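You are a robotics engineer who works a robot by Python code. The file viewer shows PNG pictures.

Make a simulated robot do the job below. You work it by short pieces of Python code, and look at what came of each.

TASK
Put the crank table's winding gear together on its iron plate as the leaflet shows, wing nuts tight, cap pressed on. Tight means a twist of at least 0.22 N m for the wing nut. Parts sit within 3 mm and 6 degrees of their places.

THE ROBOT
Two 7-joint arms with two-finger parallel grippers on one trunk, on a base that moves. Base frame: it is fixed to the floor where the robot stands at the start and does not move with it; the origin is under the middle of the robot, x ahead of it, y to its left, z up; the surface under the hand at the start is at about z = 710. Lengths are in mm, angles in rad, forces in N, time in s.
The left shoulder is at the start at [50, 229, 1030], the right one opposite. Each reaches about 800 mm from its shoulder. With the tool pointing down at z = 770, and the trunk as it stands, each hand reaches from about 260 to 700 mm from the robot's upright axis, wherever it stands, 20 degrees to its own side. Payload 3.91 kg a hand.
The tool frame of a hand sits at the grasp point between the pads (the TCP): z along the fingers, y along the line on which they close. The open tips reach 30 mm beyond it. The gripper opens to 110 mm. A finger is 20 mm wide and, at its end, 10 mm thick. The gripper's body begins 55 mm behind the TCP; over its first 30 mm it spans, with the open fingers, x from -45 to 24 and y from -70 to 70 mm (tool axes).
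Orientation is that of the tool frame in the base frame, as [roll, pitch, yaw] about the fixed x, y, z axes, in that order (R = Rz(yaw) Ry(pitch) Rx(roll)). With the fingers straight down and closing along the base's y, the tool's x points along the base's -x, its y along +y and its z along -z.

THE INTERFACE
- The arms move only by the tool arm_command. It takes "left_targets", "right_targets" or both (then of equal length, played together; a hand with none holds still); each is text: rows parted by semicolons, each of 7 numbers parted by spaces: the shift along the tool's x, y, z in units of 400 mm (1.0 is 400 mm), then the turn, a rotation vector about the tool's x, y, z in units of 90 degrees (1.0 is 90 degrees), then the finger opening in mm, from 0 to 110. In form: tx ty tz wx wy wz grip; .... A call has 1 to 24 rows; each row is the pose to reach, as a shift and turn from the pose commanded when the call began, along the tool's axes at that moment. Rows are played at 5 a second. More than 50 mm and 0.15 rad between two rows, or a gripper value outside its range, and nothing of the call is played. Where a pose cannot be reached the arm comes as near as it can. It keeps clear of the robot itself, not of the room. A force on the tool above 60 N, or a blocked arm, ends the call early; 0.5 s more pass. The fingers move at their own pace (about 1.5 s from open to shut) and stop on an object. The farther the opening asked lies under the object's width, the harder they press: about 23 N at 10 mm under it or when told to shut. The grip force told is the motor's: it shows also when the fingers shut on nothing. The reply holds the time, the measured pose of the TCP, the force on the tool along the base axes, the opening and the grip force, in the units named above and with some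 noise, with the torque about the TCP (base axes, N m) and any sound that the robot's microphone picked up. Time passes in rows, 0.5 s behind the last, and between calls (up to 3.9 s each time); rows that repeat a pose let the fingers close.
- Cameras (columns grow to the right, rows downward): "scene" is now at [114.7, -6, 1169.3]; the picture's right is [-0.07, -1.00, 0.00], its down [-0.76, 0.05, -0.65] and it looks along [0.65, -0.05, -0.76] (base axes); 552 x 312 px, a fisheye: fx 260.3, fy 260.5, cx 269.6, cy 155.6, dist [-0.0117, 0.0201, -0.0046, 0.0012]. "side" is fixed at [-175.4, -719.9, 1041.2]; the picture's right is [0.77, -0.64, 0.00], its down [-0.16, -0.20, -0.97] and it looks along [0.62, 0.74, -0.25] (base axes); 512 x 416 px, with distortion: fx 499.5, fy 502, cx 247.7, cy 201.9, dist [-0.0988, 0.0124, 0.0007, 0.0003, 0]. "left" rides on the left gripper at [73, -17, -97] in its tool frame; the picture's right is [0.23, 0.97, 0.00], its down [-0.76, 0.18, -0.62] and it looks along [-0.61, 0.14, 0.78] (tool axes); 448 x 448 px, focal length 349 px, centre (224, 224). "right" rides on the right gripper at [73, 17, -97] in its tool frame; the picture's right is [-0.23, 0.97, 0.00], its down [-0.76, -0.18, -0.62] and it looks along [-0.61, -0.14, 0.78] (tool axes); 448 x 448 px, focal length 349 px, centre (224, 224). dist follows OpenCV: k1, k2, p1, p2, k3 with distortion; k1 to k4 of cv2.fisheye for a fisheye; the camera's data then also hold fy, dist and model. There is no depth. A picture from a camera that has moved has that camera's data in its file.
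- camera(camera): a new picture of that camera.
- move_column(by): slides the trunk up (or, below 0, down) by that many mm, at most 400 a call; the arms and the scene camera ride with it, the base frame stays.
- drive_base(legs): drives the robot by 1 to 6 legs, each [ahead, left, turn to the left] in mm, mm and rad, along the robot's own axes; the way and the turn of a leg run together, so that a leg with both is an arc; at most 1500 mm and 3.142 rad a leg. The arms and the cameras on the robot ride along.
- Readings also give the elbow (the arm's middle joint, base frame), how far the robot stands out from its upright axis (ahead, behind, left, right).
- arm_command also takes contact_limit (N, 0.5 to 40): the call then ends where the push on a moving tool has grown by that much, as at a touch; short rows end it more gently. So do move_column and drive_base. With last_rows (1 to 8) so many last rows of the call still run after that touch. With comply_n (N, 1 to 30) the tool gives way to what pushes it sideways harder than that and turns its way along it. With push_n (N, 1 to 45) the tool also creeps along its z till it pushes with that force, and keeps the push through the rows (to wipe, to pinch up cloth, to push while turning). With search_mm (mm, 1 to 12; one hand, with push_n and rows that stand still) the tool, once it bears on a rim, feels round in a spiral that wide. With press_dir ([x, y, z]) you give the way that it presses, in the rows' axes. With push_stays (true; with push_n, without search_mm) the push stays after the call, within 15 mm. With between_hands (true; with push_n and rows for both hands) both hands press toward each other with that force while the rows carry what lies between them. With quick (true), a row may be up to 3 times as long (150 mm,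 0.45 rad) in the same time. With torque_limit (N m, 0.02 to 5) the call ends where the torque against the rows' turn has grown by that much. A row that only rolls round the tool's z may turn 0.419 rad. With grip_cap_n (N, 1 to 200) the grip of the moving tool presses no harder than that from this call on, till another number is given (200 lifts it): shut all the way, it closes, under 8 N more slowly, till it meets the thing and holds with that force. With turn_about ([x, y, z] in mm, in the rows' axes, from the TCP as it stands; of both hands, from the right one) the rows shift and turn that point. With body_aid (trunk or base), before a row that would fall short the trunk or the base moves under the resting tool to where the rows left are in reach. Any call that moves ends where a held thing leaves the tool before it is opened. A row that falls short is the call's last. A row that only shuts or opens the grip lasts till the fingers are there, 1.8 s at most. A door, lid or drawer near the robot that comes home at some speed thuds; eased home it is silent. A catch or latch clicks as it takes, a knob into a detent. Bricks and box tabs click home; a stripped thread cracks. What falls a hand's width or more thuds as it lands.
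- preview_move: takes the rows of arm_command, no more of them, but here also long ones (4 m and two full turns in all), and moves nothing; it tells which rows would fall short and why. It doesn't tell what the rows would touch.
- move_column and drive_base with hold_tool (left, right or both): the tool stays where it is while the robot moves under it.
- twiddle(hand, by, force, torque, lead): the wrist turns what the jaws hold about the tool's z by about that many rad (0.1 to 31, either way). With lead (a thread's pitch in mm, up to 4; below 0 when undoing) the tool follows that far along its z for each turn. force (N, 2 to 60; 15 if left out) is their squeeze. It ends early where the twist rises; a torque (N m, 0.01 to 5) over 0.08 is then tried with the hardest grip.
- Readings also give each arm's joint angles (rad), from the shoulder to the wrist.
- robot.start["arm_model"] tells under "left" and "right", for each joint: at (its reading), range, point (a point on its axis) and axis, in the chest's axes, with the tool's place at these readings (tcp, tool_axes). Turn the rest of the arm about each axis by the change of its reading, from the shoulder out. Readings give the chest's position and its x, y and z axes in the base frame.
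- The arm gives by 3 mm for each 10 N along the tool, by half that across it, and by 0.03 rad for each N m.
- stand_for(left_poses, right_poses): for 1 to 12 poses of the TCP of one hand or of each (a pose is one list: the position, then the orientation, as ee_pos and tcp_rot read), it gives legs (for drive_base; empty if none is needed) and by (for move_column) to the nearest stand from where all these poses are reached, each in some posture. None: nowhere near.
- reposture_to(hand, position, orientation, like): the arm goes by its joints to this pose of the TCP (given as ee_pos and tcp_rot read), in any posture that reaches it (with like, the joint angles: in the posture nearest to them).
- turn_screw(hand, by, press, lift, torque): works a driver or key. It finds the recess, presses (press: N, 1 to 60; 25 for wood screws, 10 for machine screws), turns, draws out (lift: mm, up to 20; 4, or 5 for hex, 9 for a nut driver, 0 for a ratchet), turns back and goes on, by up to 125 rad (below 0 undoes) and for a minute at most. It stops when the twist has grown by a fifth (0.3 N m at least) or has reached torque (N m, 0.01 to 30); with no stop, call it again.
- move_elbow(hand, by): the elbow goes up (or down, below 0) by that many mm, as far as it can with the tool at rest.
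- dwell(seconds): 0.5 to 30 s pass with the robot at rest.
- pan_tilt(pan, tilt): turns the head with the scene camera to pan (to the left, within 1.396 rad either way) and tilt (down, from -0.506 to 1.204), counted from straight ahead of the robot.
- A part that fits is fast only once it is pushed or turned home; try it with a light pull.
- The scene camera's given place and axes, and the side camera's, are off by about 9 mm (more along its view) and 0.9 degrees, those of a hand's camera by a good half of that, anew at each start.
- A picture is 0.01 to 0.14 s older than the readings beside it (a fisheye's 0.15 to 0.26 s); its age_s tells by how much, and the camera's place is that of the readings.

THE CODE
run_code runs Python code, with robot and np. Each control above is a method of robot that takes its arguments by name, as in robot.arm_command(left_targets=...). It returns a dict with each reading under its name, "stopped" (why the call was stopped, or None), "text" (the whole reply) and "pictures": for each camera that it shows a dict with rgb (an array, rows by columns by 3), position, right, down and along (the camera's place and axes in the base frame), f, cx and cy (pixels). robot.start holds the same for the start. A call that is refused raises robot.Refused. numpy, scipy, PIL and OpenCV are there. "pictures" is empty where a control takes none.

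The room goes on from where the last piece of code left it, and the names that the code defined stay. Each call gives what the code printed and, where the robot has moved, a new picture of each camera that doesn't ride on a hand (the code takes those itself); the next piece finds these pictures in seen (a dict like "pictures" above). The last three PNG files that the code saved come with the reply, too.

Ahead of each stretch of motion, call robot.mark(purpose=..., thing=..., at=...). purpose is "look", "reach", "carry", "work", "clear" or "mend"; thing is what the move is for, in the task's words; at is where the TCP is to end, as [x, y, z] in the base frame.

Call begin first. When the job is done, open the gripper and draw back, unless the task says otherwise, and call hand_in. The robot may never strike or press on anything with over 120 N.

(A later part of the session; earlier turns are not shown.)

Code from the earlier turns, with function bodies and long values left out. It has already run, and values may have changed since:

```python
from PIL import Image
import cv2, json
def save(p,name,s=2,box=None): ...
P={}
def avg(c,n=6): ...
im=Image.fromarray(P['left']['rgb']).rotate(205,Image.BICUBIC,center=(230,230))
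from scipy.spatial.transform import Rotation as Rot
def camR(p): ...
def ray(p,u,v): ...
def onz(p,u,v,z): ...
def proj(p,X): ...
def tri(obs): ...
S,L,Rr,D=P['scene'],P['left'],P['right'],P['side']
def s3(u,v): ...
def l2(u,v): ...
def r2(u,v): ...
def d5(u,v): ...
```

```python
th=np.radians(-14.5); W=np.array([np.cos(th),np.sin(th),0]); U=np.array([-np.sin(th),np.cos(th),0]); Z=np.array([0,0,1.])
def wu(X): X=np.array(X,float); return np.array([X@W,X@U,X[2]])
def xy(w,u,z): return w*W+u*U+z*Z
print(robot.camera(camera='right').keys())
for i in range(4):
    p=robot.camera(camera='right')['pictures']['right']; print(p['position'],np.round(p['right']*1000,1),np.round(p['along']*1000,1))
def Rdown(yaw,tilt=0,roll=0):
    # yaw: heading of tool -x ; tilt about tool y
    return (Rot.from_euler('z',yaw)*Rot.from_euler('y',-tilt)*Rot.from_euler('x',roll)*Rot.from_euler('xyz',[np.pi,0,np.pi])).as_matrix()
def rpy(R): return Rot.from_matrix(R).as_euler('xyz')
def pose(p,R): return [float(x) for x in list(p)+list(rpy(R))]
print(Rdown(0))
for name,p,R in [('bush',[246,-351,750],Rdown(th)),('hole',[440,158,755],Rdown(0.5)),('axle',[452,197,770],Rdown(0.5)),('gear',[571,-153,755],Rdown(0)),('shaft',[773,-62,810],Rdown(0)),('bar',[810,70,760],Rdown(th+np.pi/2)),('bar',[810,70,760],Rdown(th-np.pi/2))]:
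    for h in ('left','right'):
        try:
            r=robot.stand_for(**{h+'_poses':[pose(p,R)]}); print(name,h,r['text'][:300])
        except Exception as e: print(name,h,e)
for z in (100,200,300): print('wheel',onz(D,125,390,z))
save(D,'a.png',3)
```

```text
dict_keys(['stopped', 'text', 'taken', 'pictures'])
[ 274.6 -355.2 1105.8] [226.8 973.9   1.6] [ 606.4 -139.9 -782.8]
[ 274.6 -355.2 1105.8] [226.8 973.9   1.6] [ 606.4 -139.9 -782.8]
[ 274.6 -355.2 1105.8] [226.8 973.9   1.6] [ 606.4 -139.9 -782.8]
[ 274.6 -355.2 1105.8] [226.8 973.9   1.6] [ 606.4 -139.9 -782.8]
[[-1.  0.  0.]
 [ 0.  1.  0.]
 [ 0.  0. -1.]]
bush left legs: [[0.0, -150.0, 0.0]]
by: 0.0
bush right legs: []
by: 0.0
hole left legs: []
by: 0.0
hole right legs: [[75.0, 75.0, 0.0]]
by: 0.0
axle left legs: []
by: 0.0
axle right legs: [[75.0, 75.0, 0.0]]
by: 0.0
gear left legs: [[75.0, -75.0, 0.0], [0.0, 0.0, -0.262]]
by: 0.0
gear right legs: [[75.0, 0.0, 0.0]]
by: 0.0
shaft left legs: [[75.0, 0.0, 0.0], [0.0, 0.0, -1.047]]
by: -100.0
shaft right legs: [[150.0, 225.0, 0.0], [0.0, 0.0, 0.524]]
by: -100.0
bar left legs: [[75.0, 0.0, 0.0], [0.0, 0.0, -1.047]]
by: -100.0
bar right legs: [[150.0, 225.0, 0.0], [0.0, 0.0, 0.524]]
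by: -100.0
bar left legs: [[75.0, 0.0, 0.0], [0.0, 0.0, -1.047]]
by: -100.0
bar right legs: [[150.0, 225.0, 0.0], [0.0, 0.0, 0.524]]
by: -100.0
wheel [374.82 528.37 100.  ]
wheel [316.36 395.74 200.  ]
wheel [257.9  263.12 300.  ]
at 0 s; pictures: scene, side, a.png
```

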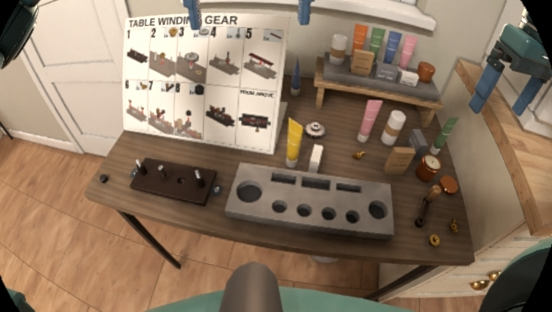

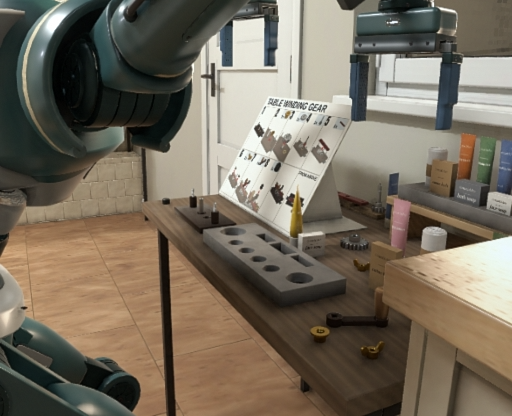

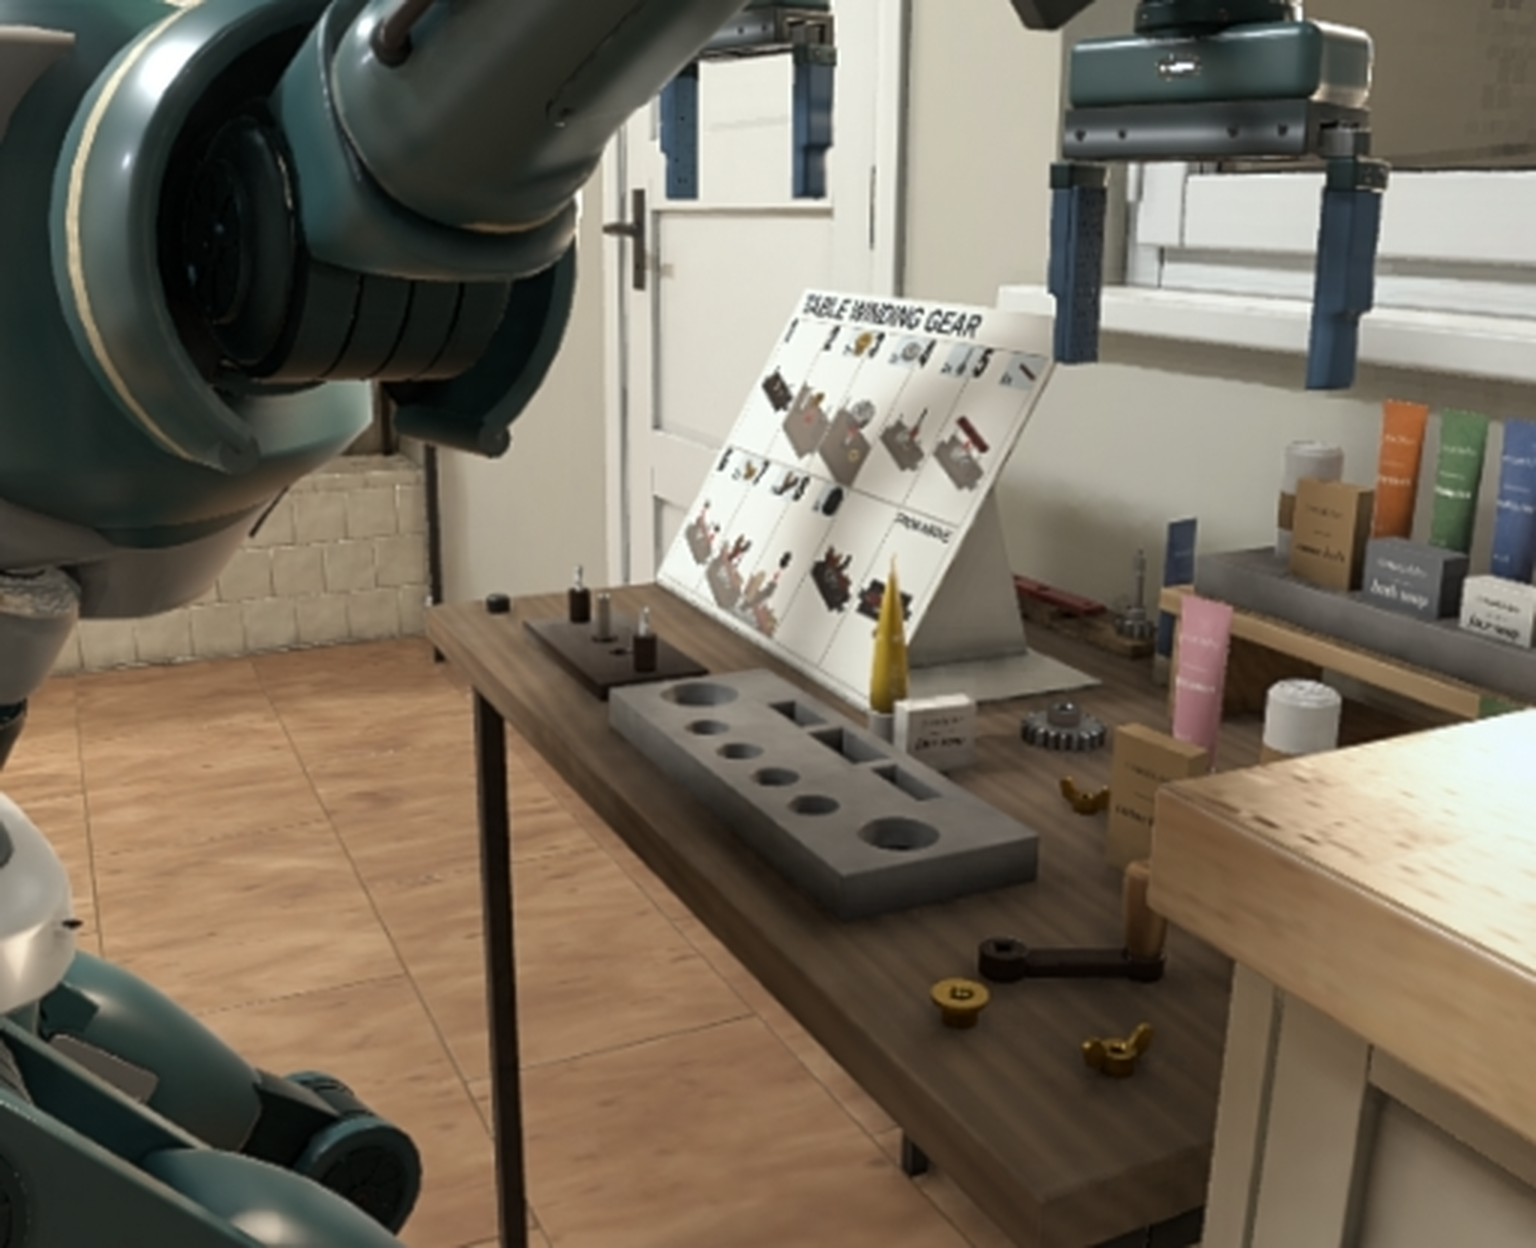

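```python
def d3(u,v): return (D,(u+.5)/3-.5,(v+.5)/3-.5)
def T(n,obs):
    X,e=tri(obs); print(n,X,'wu',wu(X),e); return X
T('counter corner top',[s3(1597,700),d3(1160,788)])
for z in (880,900,920): print('counter back corner',wu(onz(*s3(1378,178),z)),'edge r',wu(onz(*r2(0,45),z)),wu(onz(*r2(180,597),z)))
T('shelf FL top',[s3(944,232),d3(1160,590)])
T('shelf leg',[s3(955,322),l2(80,548)])
T('pink top',[s3(1125,301),r2(724,476),d3(1207,600)])
T('white top',[s3(1194,350),r2(578,440),d3(1303,690)])
T('soap top',[s3(953,445),l2(190,135),d3(935,702)])
T('white shelf',[s3(1017,115),d3(1313,445)])
T('orange',[s3(1084,74),d3(1405,402)])
T('tray FL',[s3(677,630),d3(611,690)])
T('tray FR',[s3(1181,703),d3(843,880)])
T('tray BR',[s3(1171,551),d3(1037,838),r2(651,128)])
T('tray BL',[s3(721,489),d3(765,670),l2(468,178)])
# sill edge: intersect planes
def plane(p,a,b):
    n=np.cross(ray(*a),ray(*b)); return n/np.linalg.norm(n),np.array(p['position'])
def line2(a,b,c,d):
    n1,o1=plane(a[0],a,b);n2,o2=plane(c[0],c,d)
    out=[]
    for u in (-200,0,200,400):
        X=np.linalg.solve(np.array([n1,n2,U]),[n1@o1,n2@o2,u]); out.append(wu(X))
    return np.array(out)
print('sill front bottom',line2(s3(940,31),s3(1297,92),d3(1100,345),d3(1535,378)))
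print('sill front top',line2(s3(960,8),s3(1305,70),d3(1000,290),d3(1535,335)))
for w in (780,800,830,860): 
    a=d3(999,288); d=ray(*a); o=D['position']; print('sill left end',wu(o+d*(w-o@W)/(d@W)))
print('table back edge',wu(onz(*s3(900,226),710)),wu(onz(*l2(140,512),710)),wu(onz(*r2(315,579),710)))
print('wall base',wu(onz(*s3(250,458),0)),wu(onz(*s3(40,408),0)))
print('legs',wu(onz(*s3(540,803),0)),wu(onz(*s3(1095,895),0)),wu(onz(*d3(915,1172),0)))
save(S,'a.png',6,(180,0,460,130)); save(L,'b.png',5,(0,160,160,320))
```

```text
counter corner top [ 167.68 -483.27  872.46] wu [ 283.34 -425.89  872.46] [12.3, 12.3]
counter back corner [ 869.2  -460.58  880.  ] edge r [ 391.26 -400.89  880.  ] [ 631.68 -401.69  880.  ]
counter back corner [ 816.89 -427.15  900.  ] edge r [ 388.03 -389.75  900.  ] [ 607.15 -390.48  900.  ]
counter back corner [ 764.58 -393.73  920.  ] edge r [ 384.8  -378.61  920.  ] [ 582.63 -379.27  920.  ]
shelf FL top [ 666.85 -156.99  805.38] wu [684.91  14.97 805.38] [10.3, 10.3]
shelf leg [ 731.67 -193.37  758.74] wu [756.78  -4.02 758.74] [73.5, 73.5]
pink top [ 537.2  -270.26  835.95] wu [ 587.75 -127.15  835.95] [5.0, 2.9, 2.3]
white top [ 524.26 -339.28  801.36] wu [ 592.51 -197.21  801.36] [2.5, 2.7, 0.9]
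soap top [ 475.32 -133.5   757.16] wu [493.61 -10.24 757.16] [3.0, 5.6, 8.4]
white shelf [ 720.92 -225.72  901.33] wu [754.47 -38.03 901.33] [3.7, 3.7]
orange [ 728.12 -283.24  938.32] wu [775.84 -91.91 938.32] [7.5, 7.5]
tray FL [358.04  60.26 735.24] wu [331.55 147.98 735.24] [3.1, 3.1]
tray FR [ 271.68 -253.9   738.25] wu [ 326.6  -177.79  738.25] [2.3, 2.3]
tray BR [ 383.38 -280.7   740.21] wu [ 441.45 -175.77  740.21] [2.2, 1.9, 2.7]
tray BL [471.    29.06 734.69] wu [448.72 146.07 734.69] [4.3, 1.8, 5.8]
sill front bottom [[ 850.32 -200.    950.08]
 [ 860.35    0.    941.68]
 [ 870.39  200.    933.28]
 [ 880.42  400.    924.88]]
sill front top [[ 855.42 -200.    973.65]
 [ 834.84    0.    974.12]
 [ 814.26  200.    974.59]
 [ 793.67  400.    975.05]]
sill left end [780.   362.62 977.95]
sill left end [800.   391.3  976.31]
sill left end [830.   434.32 973.84]
sill left end [860.   477.33 971.38]
table back edge [860.36  59.34 710.  ] [864.07  22.08 710.  ] [ 813.89 -377.08  710.  ]
wall base [ 876.31 1545.31    0.  ] [ 884.65 2767.16    0.  ]
legs [340.21 493.09   0.  ] [ 344.62 -367.98    0.  ] [807.72 489.49   0.  ]
at 0 s; pictures: a.png, b.png
```

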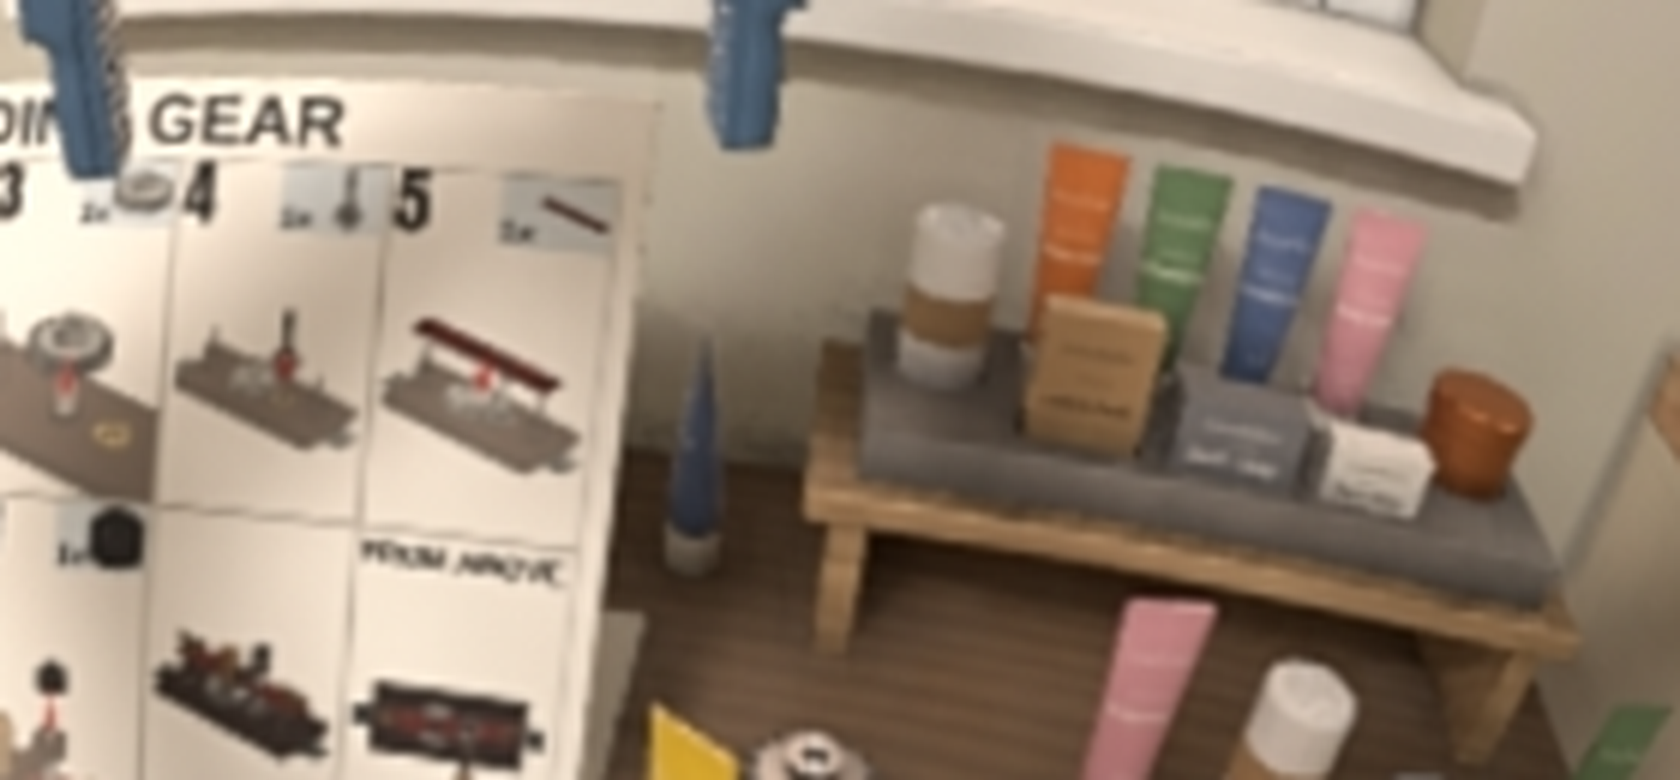

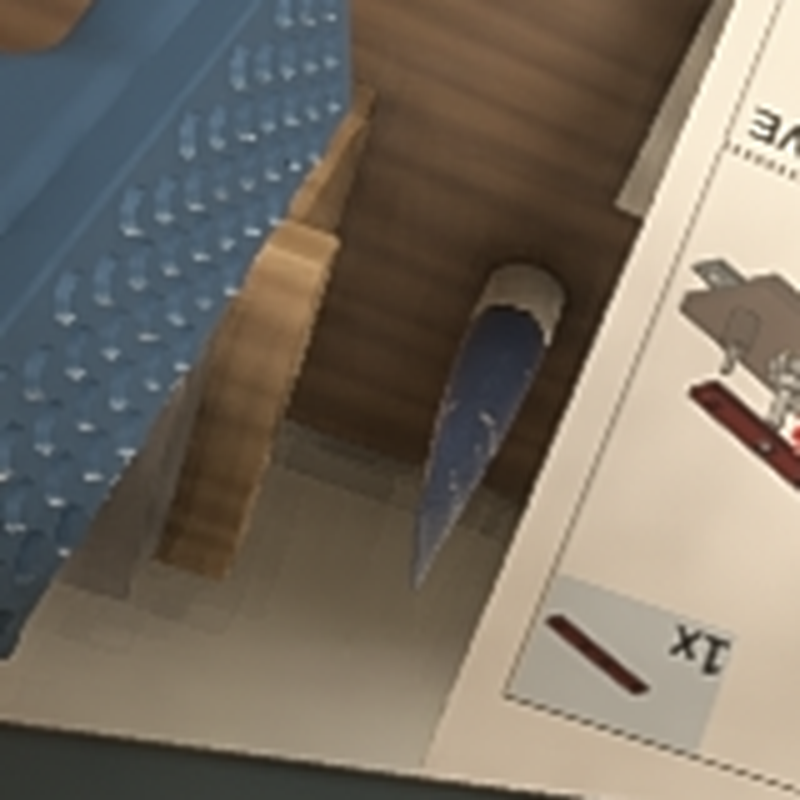

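```python
AM=robot.start['arm_model']
def fk(h,q,chest=np.array([0,0,1031.]),CR=np.eye(3),pts=False):
    m=AM[h]; R=np.eye(3); t=np.zeros(3); out=[]
    for i in range(7):
        a=np.array(m['axis'][i]);a=a/np.linalg.norm(a);p=np.array(m['point'][i])
        out.append(R@p+t)
        Ri=Rot.from_rotvec(a*(q[i]-m['at'][i])).as_matrix()
        t=t+R@(p-Ri@p); R=R@Ri
    tcp=R@np.array(m['tcp'])+t; RT=R@np.array(m['tool_axes']).T
    if pts: return CR@tcp+chest,CR@RT,np.array(out)@CR.T+chest
    return CR@tcp+chest,CR@RT
for h in ('left','right'):
    p,R,pp=fk(h,robot.start[h+'_joint angles'],pts=True); print(p,robot.start[h+'_ee_pos'],np.linalg.norm(pp[3]-pp[1]),np.linalg.norm(pp[5]-pp[3]))
for w,u,z in [(767,270,760),(767,270,900),(850,270,760),(950,270,760),(1100,270,760),(850,0,900),(850,-200,1000),(767,450,760),(764,133,810)]:
    for h in ('left','right'):
        try:
            r=robot.stand_for(**{h+'_poses':[pose(xy(w,u,z),Rdown(th))]}); print((w,u,z),h,r['text'].replace('\n',' '), wu(list(r['legs'][0][:2])+[0]) if r.get('legs') else '')
        except Exception as e: print(h,e)
for nm,(a,b) in dict(pelvis=(80,925),waist=(75,620),chest=(370,410),thigh=(250,1065)).items():
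    for y in (0,100,200):
        d=ray(*d3(a,b));o=D['position'];print(nm,o+d*(y-o[1])/d[1],end=' ')
    print()
```

```text
[ 416.13   -1.91 1080.78] [417.2, -1.9, 1080.0] 310.66989042907977 300.6567168225861
[ 346.69 -372.1  1009.92] [346.8, -371.6, 1008.5] 310.604716520203 300.6755896168772
(767, 270, 760) left legs: [[75.0, 0.0, 0.0], [0.0, 0.0, -1.047]] by: -100.0 [72.61 18.78  0.  ]
(767, 270, 760) right legs: [[150.0, 225.0, 0.0], [0.0, 0.0, 0.524]] by: -100.0 [ 88.89 255.39   0.  ]
(767, 270, 900) left legs: [[150.0, 225.0, 0.0], [0.0, 0.0, -1.571]] by: -100.0 [ 88.89 255.39   0.  ]
(767, 270, 900) right legs: [[150.0, 225.0, 0.0], [0.0, 0.0, 1.047]] by: -100.0 [ 88.89 255.39   0.  ]
(850, 270, 760) left legs: [[150.0, 75.0, 0.0], [0.0, 0.0, -1.571]] by: -200.0 [126.44 110.17   0.  ]
(850, 270, 760) right legs: [[675.0, 675.0, 0.0]] by: 0.0 [484.49 822.51   0.  ]
(950, 270, 760) left legs: None by: None 
(950, 270, 760) right legs: [[675.0, 675.0, 0.0]] by: -100.0 [484.49 822.51   0.  ]
(1100, 270, 760) left legs: None by: None 
(1100, 270, 760) right legs: None by: None 
(850, 0, 900) left legs: [[75.0, 0.0, 0.0], [0.0, 0.0, -1.571]] by: -100.0 [72.61 18.78  0.  ]
(850, 0, 900) right legs: [[75.0, 0.0, 0.0], [0.0, 0.0, 1.047]] by: -100.0 [72.61 18.78  0.  ]
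(850, -200, 1000) left legs: None by: None 
(850, -200, 1000) right legs: None by: None 
(767, 450, 760) left legs: [[150.0, 225.0, 0.0], [0.0, 0.0, -1.047]] by: -200.0 [ 88.89 255.39   0.  ]
(767, 450, 760) right legs: [[150.0, 225.0, 0.0], [0.0, 0.0, 1.047]] by: -100.0 [ 88.89 255.39   0.  ]
(764, 133, 810) left legs: [[75.0, 0.0, 0.0], [0.0, 0.0, -1.047]] by: -100.0 [72.61 18.78  0.  ]
(764, 133, 810) right legs: [[150.0, 225.0, 0.0], [0.0, 0.0, 0.524]] by: -100.0 [ 88.89 255.39   0.  ]
pelvis [ -4.1   0.  704. ] pelvis [ 19.7  100.   657.16] pelvis [ 43.49 200.   610.32] 
waist [ 11.8   0.  857.5] waist [ 37.8  100.   831.98] waist [ 63.81 200.   806.47] 
chest [171.74   0.   942.42] chest [219.96 100.   928.69] chest [268.18 200.   914.97] 
thigh [ 74.02   0.   595.83] thigh [108.67 100.   533.97] thigh [143.32 200.   472.1 ]
at 0 s; pictures: scene, side
```

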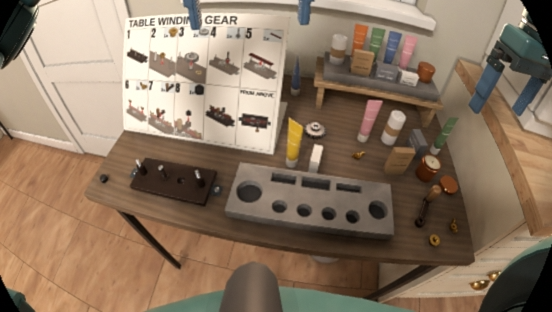

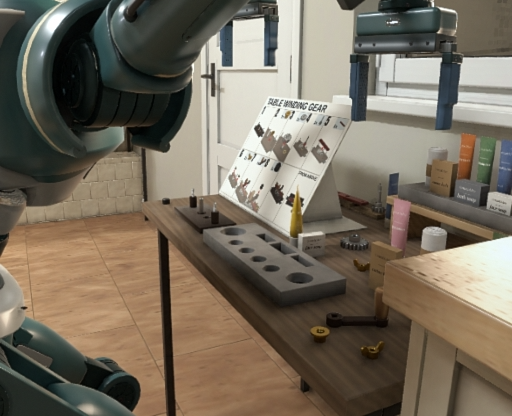

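```python
def mirror_tri(a,b):
    o=D['position']; d1=ray(*a); d2=ray(*b); Mi=np.diag([1,-1,1.])
    A=np.c_[d1,-Mi@d2]; t=np.linalg.lstsq(A,Mi@o-o,rcond=None)[0]; return o+d1*t[0], Mi@(o+d2*t[1])
print(mirror_tri(d3(90,955),d3(190,1150)))
d90=np.radians(90)
ps=[pose(xy(326,-278,750),Rdown(th)),pose(xy(361,-338,750),Rdown(th)),pose(xy(591,-5,755),Rdown(th+d90)),pose(xy(591,-5,900),Rdown(th+d90)),pose(xy(386,263,755),Rdown(th+d90)),pose(xy(386,305,850),Rdown(th+d90)),pose(xy(386,360,850),Rdown(th+d90))]
print(robot.stand_for(right_poses=ps)['text'])
ps2=ps+[pose(xy(420,420,850),Rdown(th+d90))]
print(robot.stand_for(right_poses=ps2)['text'])
ps2=ps+[pose(xy(420,480,850),Rdown(th+d90))]
print(robot.stand_for(right_poses=ps2)['text'])
ps2=ps+[pose(xy(680,0,850),Rdown(th+d90))]
print(robot.stand_for(right_poses=ps2)['text'])
ps2=ps+[pose(xy(740,0,850),Rdown(th+d90))]
print(robot.stand_for(right_poses=ps2)['text'])
print(robot.stand_for(right_poses=[pose(xy(740,0,850),Rdown(th))],left_poses=[pose(xy(740,400,850),Rdown(th))])['text'])
print(robot.stand_for(right_poses=[pose(xy(680,-100,850),Rdown(th))],left_poses=[pose(xy(680,300,850),Rdown(th))])['text'])
print(proj(D,Rr['position']))
save(D,'a.png',5,(0,250,180,416)); save(D,'b.png',6,(310,0,490,140))
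```

```text
(array([ 23.63, 103.19, 635.82]), array([  5.28, 103.48, 627.39]))
legs: [[75.0, 150.0, 0.0]]
by: 100.0
legs: [[75.0, 150.0, 0.0], [0.0, 0.0, 0.262]]
by: 100.0
legs: [[75.0, 225.0, 0.0], [0.0, 0.0, 0.262]]
by: 100.0
legs: [[150.0, 150.0, 0.0]]
by: -100.0
legs: [[150.0, 150.0, 0.0]]
by: -100.0
legs: None
by: None
legs: [[150.0, -75.0, 0.0], [0.0, 0.0, -0.262]]
by: -100.0
[350.3   10.47]
at 0 s; pictures: scene, side, a.png, b.png
```

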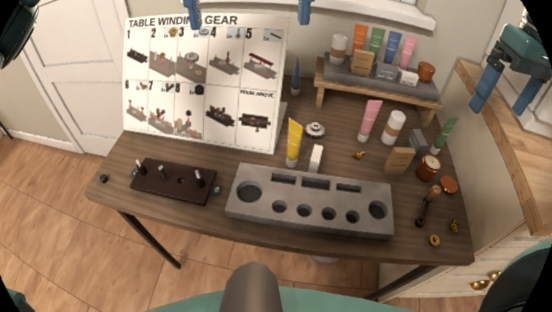

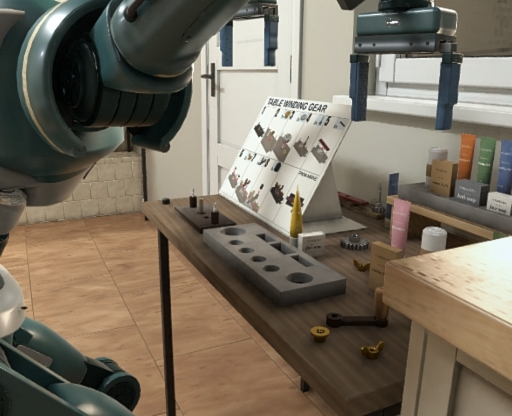

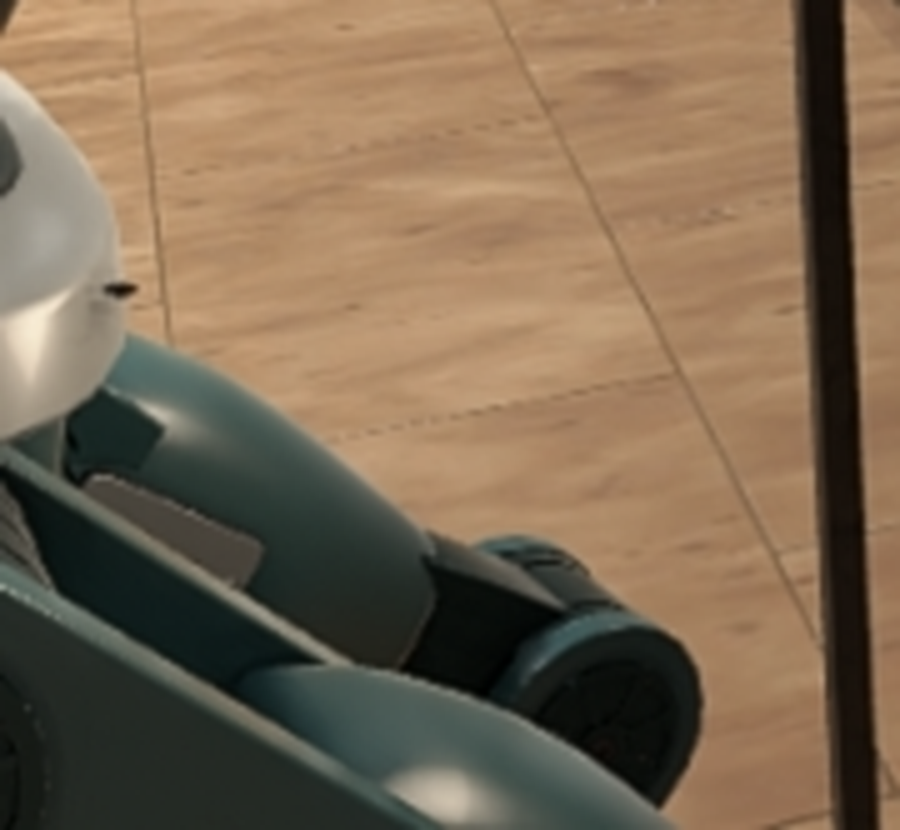

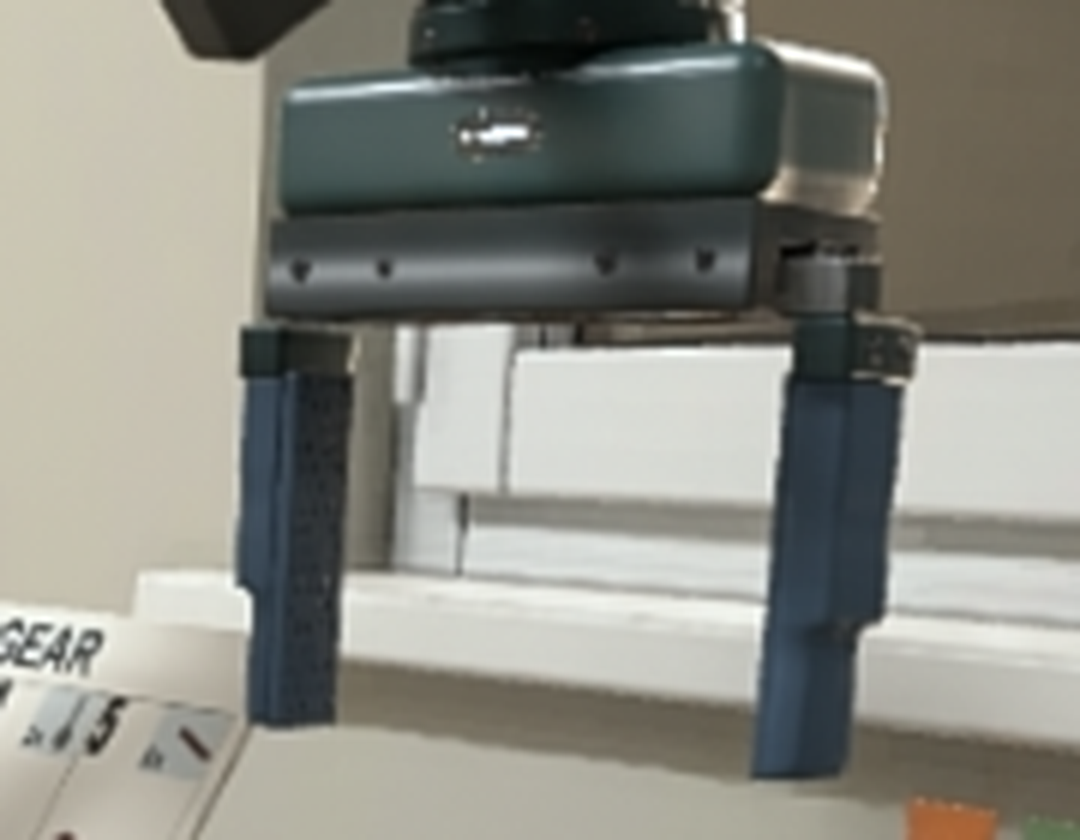

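```python
from scipy.spatial.transform import Slerp
from scipy.interpolate import PchipInterpolator, CubicSpline
import pickle
def meas(r,h): return np.array(r[h+'_ee_pos'],float),Rot.from_euler('xyz',r[h+'_tcp_rot']).as_matrix()
CMD={'left':[np.array([416.6,-1.7,1079.9]),Rdown(0),110.],'right':[np.array([346.8,-371.9,1008.9]),Rdown(0),110.]}
LAST=robot.start
def rowtxt(h,poses):
    p0,R0,_=CMD[h]; out=[]
    for p,R,g in poses:
        t=R0.T@(np.array(p)-p0)/400; w=Rot.from_matrix(R0.T@R).as_rotvec()/(np.pi/2)
        out.append(' '.join('%.6f'%x for x in list(t)+list(w))+' %.2f'%g)
    return '; '.join(out)
def path(h,wps,step=40.,rstep=0.13,n=None,start=None):
    """smooth path through waypoints (p,R,g) with ease in/out"""
    s0=start or CMD[h]
    Pp=[np.array(s0[0],float)]+[np.array(w[0],float) for w in wps]; Rs=[s0[1]]+[w[1] for w in wps]; G=[s0[2]]+[w[2] for w in wps]
    d=[max(np.linalg.norm(Pp[i+1]-Pp[i])/step,Rot.from_matrix(Rs[i].T@Rs[i+1]).magnitude()/rstep,0.3) for i in range(len(wps))]
    s=np.r_[0,np.cumsum(d)]
    f=PchipInterpolator(s,np.array(Pp)); sl=Slerp(s,Rot.from_matrix(np.array(Rs)))
    N=n or int(np.ceil(s[-1]+1.5))
    while True:
        v=np.ones(N)
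        if N>=4: v[0]=v[-1]=0.4; v[1]=v[-2]=0.85
        t=np.minimum(np.cumsum(v)/v.sum()*s[-1],s[-1])
        pp=f(t); RR=sl(t).as_matrix(); gg=np.interp(t,s,G)
        al=np.vstack([Pp[0],pp]); ar=Rot.from_matrix(np.concatenate([[Rs[0]],RR]))
        if np.linalg.norm(np.diff(al,axis=0),axis=1).max()<49 and (ar[:-1].inv()*ar[1:]).magnitude().max()<0.147: break
        N+=1
    return [(pp[i],RR[i],float(gg[i])) for i in range(N)]
def show(r,h):
    p,R=meas(r,h)
    print('t',r.get('clock'),'stopped',r['stopped'],'| pos',p,'wu',wu(p),'err',p-CMD[h][0],'rot err',np.round(Rot.from_matrix(R@CMD[h][1].T).as_rotvec()*1000,1),'| F',r[h+'_force'],'M',r[h+'_moment'],'open',r[h+'_opening'],'grip',r[h+'_grasp_force'],'| q',r[h+'_joint angles'],'elbow wu',wu(r[h+'_elbow']),'chest',r['chest position'])
def extra(r):
    keys=('clock','left_','right_','trunk travel','robot x','stands out','chest ','head pan')
    for l in r['text'].split('\n'):
        if not l.startswith(keys): print('   >>',l)
def sync(h,r=None):
    p,R=meas(r or LAST,h); CMD[h][0]=p; CMD[h][1]=R
def play(h,poses,quiet=False,**kw):
    global LAST
    for i in range(0,len(poses),24):
        ch=poses[i:i+24]
        r=robot.arm_command(**{h+'_targets':rowtxt(h,ch)},**kw); LAST=r
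        CMD[h]=[np.array(ch[-1][0],float),ch[-1][1],ch[-1][2]]
        if not quiet: show(r,h); extra(r)
        if r['stopped'] or 'push_n' in kw or 'comply_n' in kw:
            sync(h,r)
            if r['stopped']: break
    return r
def go(h,*wps,step=40.,rstep=0.13,n=None,hold=0,**kw):
    ps=path(h,wps,step,rstep,n); return play(h,ps+[ps[-1]]*hold,**kw)
def prev(h,*wps):
    ps=path(h,wps); k=max(1,int(np.ceil(len(ps)/24))); ps=ps[::-1][::k][::-1]
    r=robot.preview_move(**{h+'_targets':rowtxt(h,ps)}); print('preview:',r['text'][:700]); return r
SH={}
def shot(h,name,n=4):
    p=avg(h,n); p['hand']=h; p['tcp']=meas(LAST,h); p['cmd']=[np.array(CMD[h][0]),np.array(CMD[h][1])]; p['open']=LAST[h+'_opening']; p['q']=LAST[h+'_joint angles']; p['chest']=LAST['chest position']; SH[name]=p; return p
def mark(purpose,thing,at): robot.mark(purpose=purpose,thing=thing,at=[float(x) for x in at])
shot('right','r0'); shot('left','l0')
rad=np.radians
prev('right',([262,-354,880],Rdown(rad(15)),70),([246,-351,750],Rdown(rad(25)),45))
mark('reach','brass bush',[246,-351,752])
go('right',([262,-354,885],Rdown(rad(15)),75))
p=shot('right','r1'); save(p,'a.png',2)
```

```text
preview: every row is in reach
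t 1.7 stopped None | pos [ 260.7 -354.8  883.8] wu [ 341.23 -278.22  883.8 ] err [-1.3 -0.8 -1.2] rot err [2.5 0.7 7.8] | F [0.2, 0.5, -0.4] M [-0.01, 0.0, 0.02] open 75.0 grip 0.0 | q [0.545, 1.909, -0.485, 2.431, 1.824, -1.407, 0.407] elbow wu [ 146.34 -501.95 1118.9 ] chest [0.0, -0.3, 1028.1]
   >> right joints allow a turn about the tool's z of: [2.967, -3.316]
at 2 s; pictures: scene, side, a.png
```

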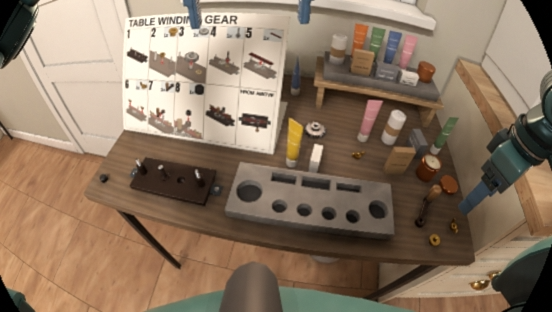

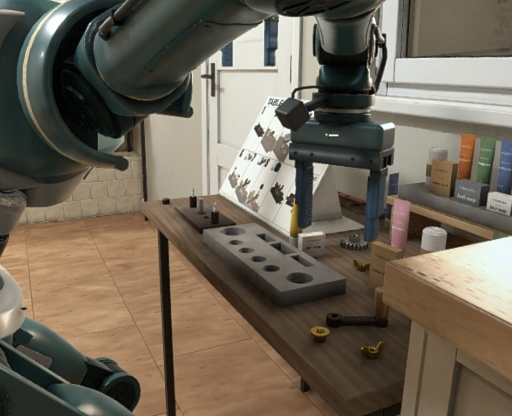

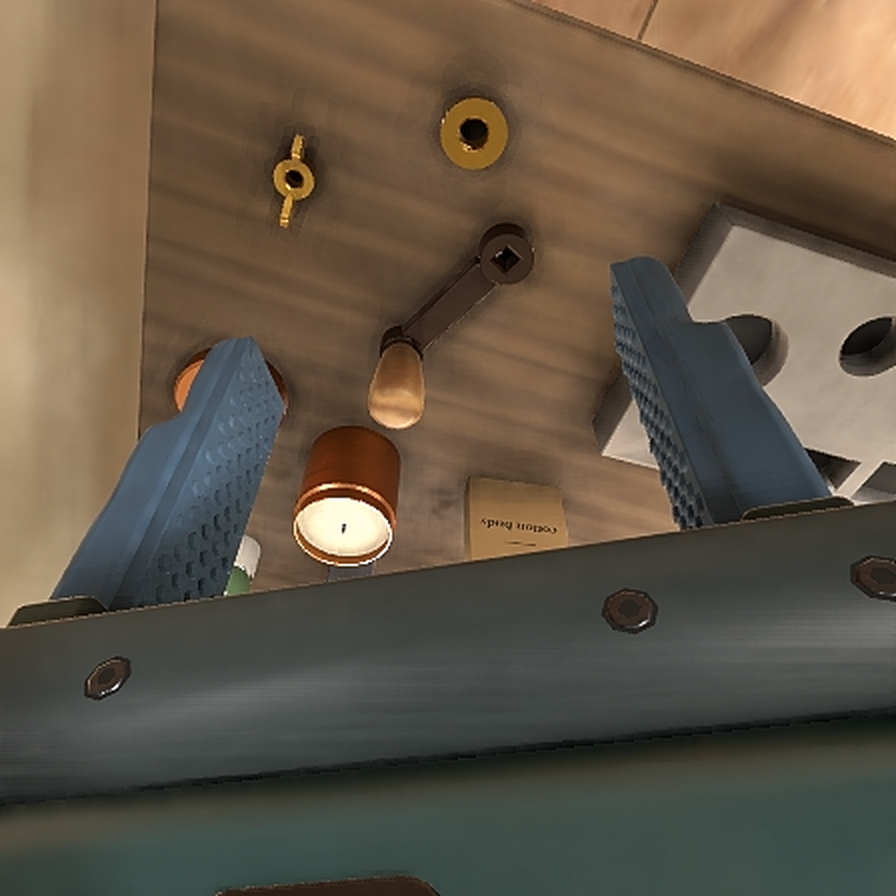

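```python
print(LAST['text'])
def nominal_mount(p):
    pt,Rt=p['tcp']; return Rt.T@(p['position']-pt), Rt.T@camR(p)
for k in SH:
    t,R=nominal_mount(SH[k]); print(k,t,np.round(Rot.from_matrix(R).as_rotvec()*1000,1))
    pf,Rf=fk(SH[k]['hand'],SH[k]['q'],np.array(SH[k]['chest'])); print('  fk',pf,np.round(Rot.from_matrix(Rf@SH[k]['tcp'][1].T).as_rotvec()*1000,1))
p=SH['r1']
def px(p,u,v,s=2,box=(0,0)): return (p,box[0]+(u+.5)/s-.5,box[1]+(v+.5)/s-.5)
T('knob',[px(p,397,407),px(SH['r0'],452,101)])
T('wick',[px(p,343,531),px(SH['r0'],436,255)])
T('tray BR',[px(p,602,454),px(SH['r0'],651,128)])
for z in (724,728): print(onz(*px(p,474,133),z),onz(*px(p,440,133),z),onz(*px(p,508,133),z))
save(SH['r1'],'a.png',6,(100,100,340,260)); save(SH['r0'],'b.png',4,(40,90,440,320))
```

```text
clock: 1.7
left_ee_pos: [417.3, -1.9, 1080.0]
left_tcp_rot: [3.14, -0.001, -3.142]
left_force: [0.0, 0.2, 0.5]
left_moment: [-0.01, -0.01, -0.01]
left_opening: 109.9
left_grasp_force: 0.0
left_joint angles: [1.927, 0.159, -1.251, 1.382, -1.267, 1.988, -1.794]
left_elbow: [335.6, 255.8, 1143.1]
right_ee_pos: [260.7, -354.8, 883.8]
right_tcp_rot: [3.139, 0.0, -2.872]
right_force: [0.2, 0.5, -0.4]
right_moment: [-0.01, 0.0, 0.02]
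right_opening: 75.0
right_grasp_force: 0.0
right_joint angles: [0.545, 1.909, -0.485, 2.431, 1.824, -1.407, 0.407]
right_elbow: [16.0, -522.6, 1118.9]
right joints allow a turn about the tool's z of: [2.967, -3.316]
trunk travel left (down, up): [-250.0, 253.0]
robot x, y, heading: [2.4, 4.5, 0.002]
stands out: [461.0, 295.0, 326.0, 596.0]
chest position: [0.0, -0.3, 1028.1]
chest axes: [[1.0, 0.0, 0.0], [0.0, 1.0, 0.0], [0.0, 0.0, 1.0]]
head pan, tilt: [-0.072, 0.866]
r0 [ 72.19  16.48 -97.29] [-478.6 -601.1 1724.4]
  fk [ 346.69 -372.8  1009.92] [-0.4  0.1 -0.1]
l0 [ 74.79 -16.48 -96.95] [-565.1 -452.1 1286.2]
  fk [ 416.13   -2.61 1080.78] [-2.4 -0.4 -1. ]
r1 [ 71.68  17.57 -97.75] [-477.4 -605.6 1727.3]
  fk [ 261.16 -355.16  884.3 ] [-1.6 -2.4 -5. ]
knob [ 347.8  -370.77  754.25] wu [ 429.55 -271.88  754.25] [0.8, 0.8]
wick [ 418.19 -395.93  754.52] wu [ 504.   -278.61  754.52] [1.1, 1.1]
tray BR [ 387.86 -277.2   730.48] wu [ 444.91 -171.26  730.48] [1.1, 1.1]
[ 251.94 -345.54  724.  ] [ 252.36 -357.34  724.  ] [ 251.52 -333.74  724.  ]
[ 250.93 -345.72  728.  ] [ 251.34 -357.34  728.  ] [ 250.52 -334.11  728.  ]
at 2 s; pictures: a.png, b.png
```

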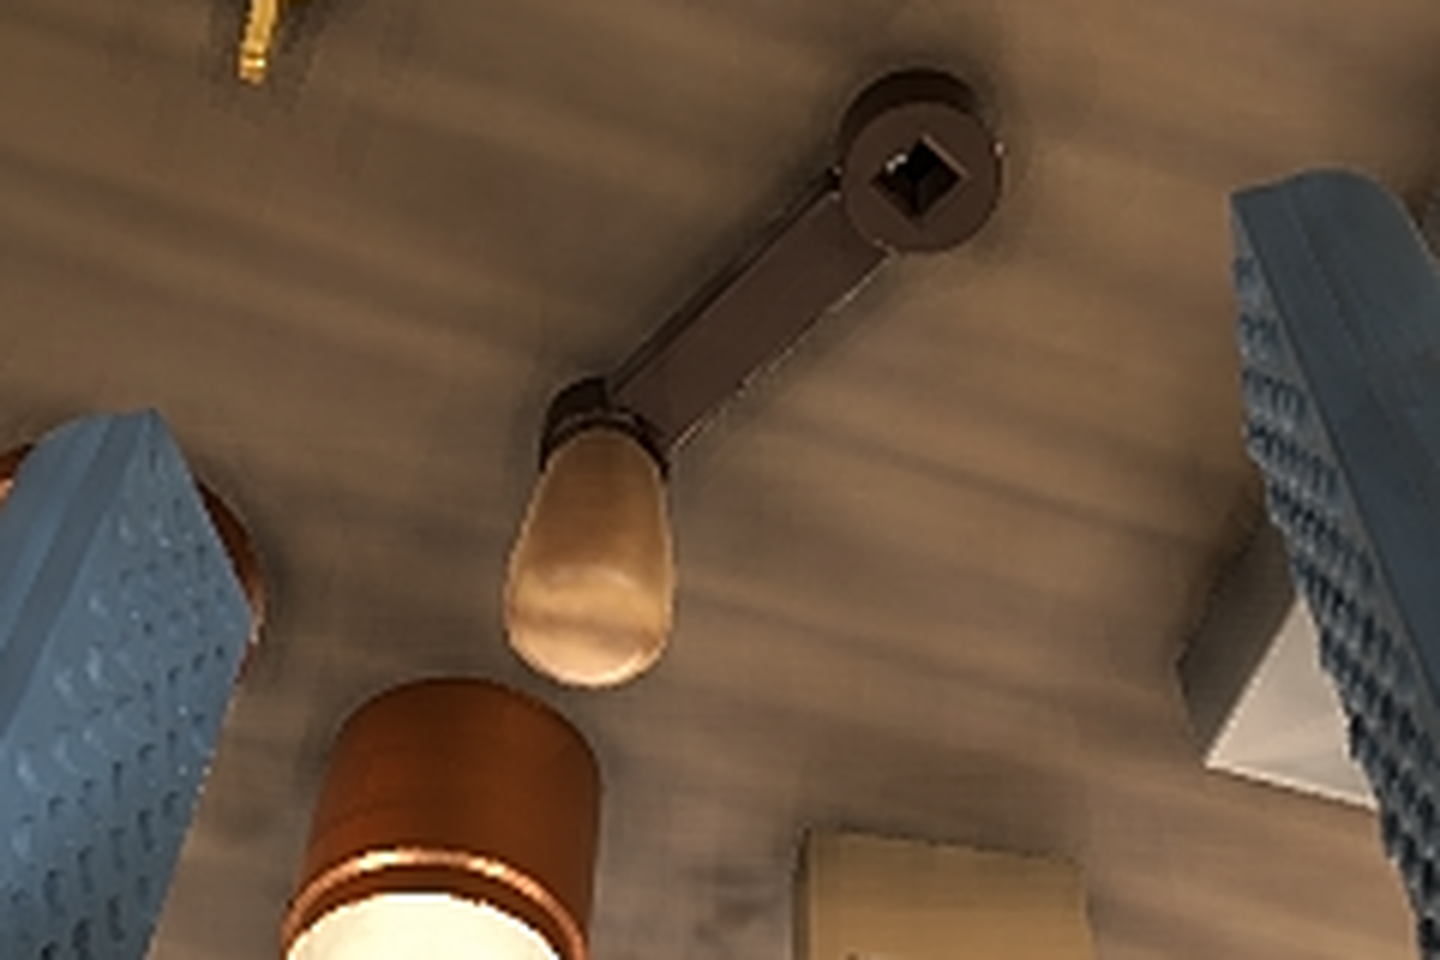

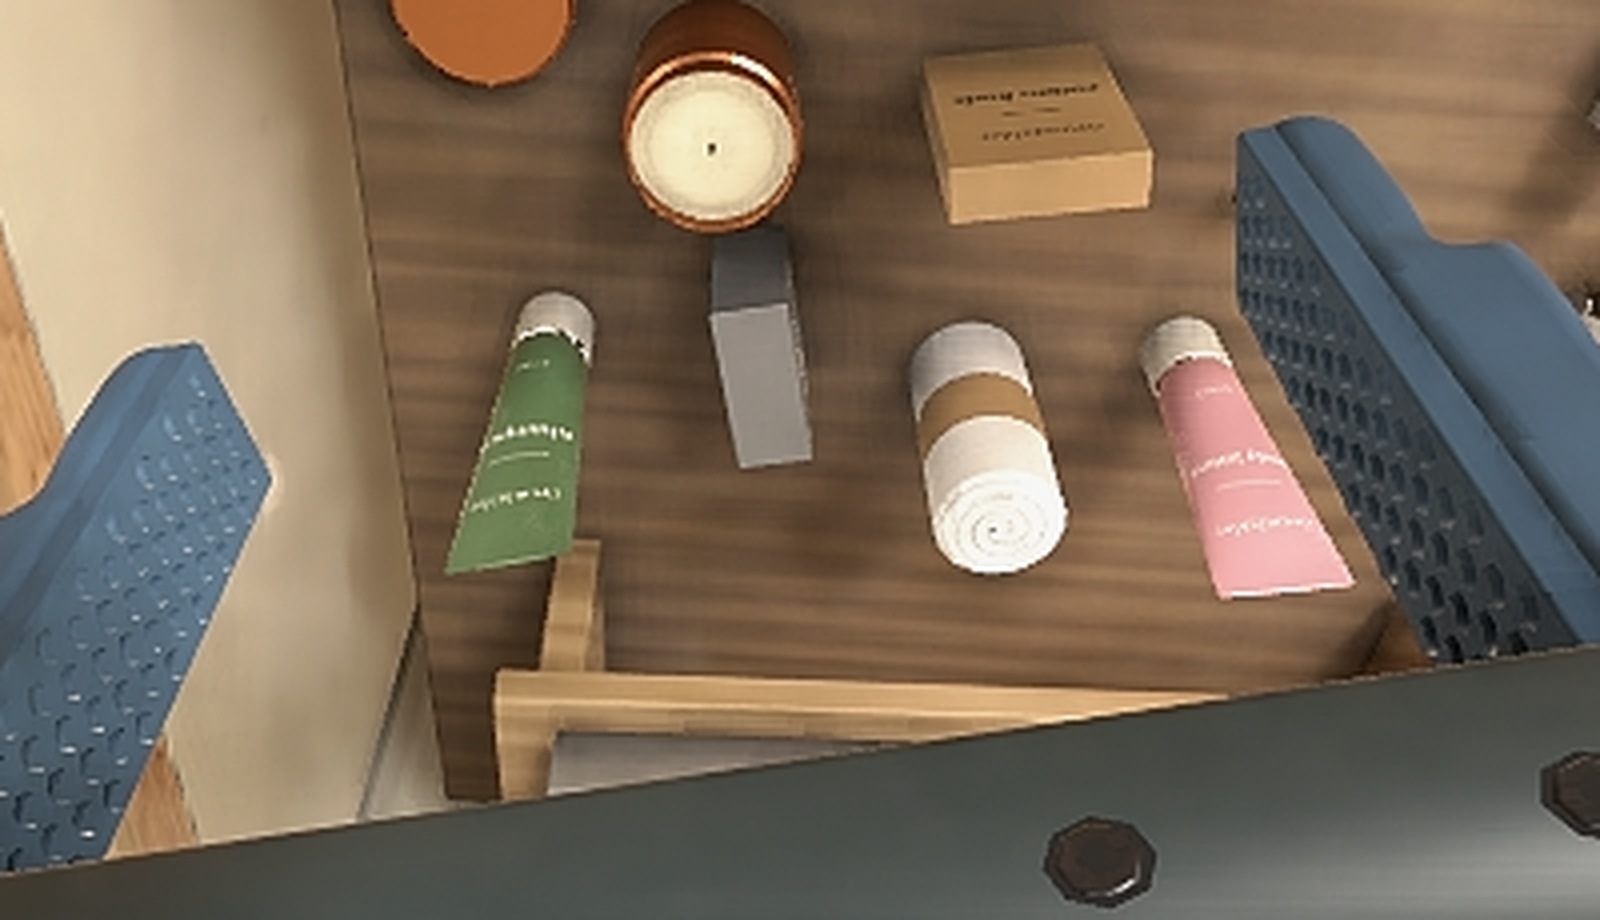

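```python
from scipy.optimize import least_squares
def nomM(h):
    s=1 if h=='right' else -1
    R=np.array([[-0.2269*s,0.9739,0],[-0.7623,-0.1776*s,-0.6223],[-0.6061,-0.1412*s,0.7828]]).T
    u,_,vt=np.linalg.svd(R); return np.array([73.04,17.02*s,-97.]),u@vt
F=348.6
def toolcam(h,x):
    t,R=nomM(h); return dict(position=t+x[:3],**dict(zip(('right','down','along'),(Rot.from_rotvec(x[3:6]).as_matrix()@R).T)),f=F,cx=223.5+(x[6] if len(x)>6 else 0),cy=223.5+(x[7] if len(x)>7 else 0))
def q4(u,v): return px(None,u,v,4,(40,90))[1:]
def q6(u,v): return px(None,u,v,6,(100,100))[1:]
FO={'right':[((10,-55,30),q4(197,343)),((-10,-55,30),q4(271,478)),((10,55,30),q4(1238,135)),((-10,55,30),q4(1238,303)),
    ((10,-37.5,30),q6(154,408)),((-10,-37.5,30),q6(258,618)),((10,37.5,30),q6(1232,192)),((-10,37.5,30),q6(1247,450))]}
def res(x):
    c=toolcam('right',x[:6]); r=[]
    for X,uv in FO['right']:
        X=np.array(X,float)*[x[6]/10,1,1]+[0,np.sign(X[1])*x[7],0]
        r+=list((proj(c,X)-uv)/0.3)
    return np.r_[r,x[:3]/4,x[3:6]/0.008,(x[6]-10)/1,x[7]/0.7]
s=least_squares(res,np.r_[np.zeros(6),10,0]); print(s.x[:3],s.x[3:6]*1000,s.x[6:],s.fun*0.3)
print(np.sqrt(np.diag(np.linalg.inv(s.jac.T@s.jac))))
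CAL={'right':s.x[:6].copy(),'left':np.zeros(6)}
def tool_from_cam(p):
    t,R=nomM(p['hand']); Rt=camR(p)@R.T; return p['position']-Rt@t,Rt
SRC='cam'
def cc(p,x=None,src=None):
    if isinstance(p,str): p=SH[p]
    pt,Rt=tool_from_cam(p) if (src or SRC)=='cam' else p['tcp']
    c=toolcam(p['hand'],CAL[p['hand']] if x is None else x)
    return dict(position=pt+Rt@c['position'],right=Rt@c['right'],down=Rt@c['down'],along=Rt@c['along'],f=F,cx=c['cx'],cy=c['cy'],rgb=p['rgb'])
for k in SH: 
    a,b=tool_from_cam(SH[k]); print(k,a,SH[k]['tcp'][0],SH[k]['cmd'][0],Rot.from_matrix(b@SH[k]['cmd'][1].T).as_rotvec()*1000,Rot.from_matrix(SH[k]['tcp'][1]@SH[k]['cmd'][1].T).as_rotvec()*1000)
c0,c1=cc('r0'),cc('r1')
T('knob',[px(c1,397,407),px(c0,452,101)])
T('wick',[px(c1,343,531),px(c0,436,255)])
T('tray BR',[px(c1,602,454),px(c0,651,128)])
for z in (724,728): print(onz(*px(c1,474,133),z))
```

```text
[ 1.86  4.09 -4.73] [13.89 -9.35 -9.68] [9.75 0.74] [-0.18 -0.55  0.03  0.38  0.19 -0.12 -0.01  0.49  0.64 -0.12 -0.44  0.64 -0.54  0.56  0.32 -1.25  0.14  0.31 -0.36  0.52 -0.35 -0.36 -0.08  0.32]
[0.96 0.81 0.81 0.   0.01 0.   0.08 0.23]
r0 [ 347.68 -372.06 1008.8 ] [ 346.8 -371.6 1008.5] [ 346.8 -371.9 1008.9] [ 1.6  -0.36  0.06] [0.41 0.   0.59]
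l0 [ 415.56   -1.57 1080.  ] [ 417.2   -1.9 1080. ] [ 416.6   -1.7 1079.9] [-1.08 -0.27  0.22] [ 1.59  1.   -0.41]
r1 [ 262.09 -354.33  884.72] [ 260.7 -354.8  883.8] [ 262. -354.  885.] [ 1.84 -1.5   3.03] [2.5  0.68 7.79]
knob [ 350.2  -369.27  758.74] wu [ 431.5  -269.83  758.74] [0.5, 0.5]
wick [ 420.79 -393.75  761.1 ] wu [ 505.97 -275.85  761.1 ] [0.1, 0.1]
tray BR [ 388.83 -275.33  736.06] wu [ 445.38 -169.2   736.06] [0.5, 0.5]
[ 253.99 -343.7   724.  ]
[ 252.93 -343.85  728.  ]
at 2 s; pictures: none, as the robot has not moved
```

```python
go('right',([253.5,-344,785],Rdown(rad(25)),44))
p=shot('right','r2'); save(p,'a.png',3)
a,b=tool_from_cam(p); print(a,Rot.from_matrix(b@p['cmd'][1].T).as_rotvec()*1000)
```

```text
t 3.2 stopped None | pos [ 252.  -343.8  786.7] wu [ 330.05 -269.75  786.7 ] err [-1.5  0.2  1.7] rot err [ 2.   4.2 -0.7] | F [0.9, 0.0, -0.1] M [-0.01, -0.02, 0.02] open 43.6 grip 0.1 | q [0.361, 1.772, -0.695, 2.466, 1.438, -1.222, 0.379] elbow wu [ 180.27 -507.74 1080.2 ] chest [0.0, -0.3, 1028.1]
   >> right joints allow a turn about the tool's z of: [2.618, -3.316]
[ 252.79 -344.63  785.08] [ 1.05  3.24 -0.99]
at 3 s; pictures: scene, side, a.png
```

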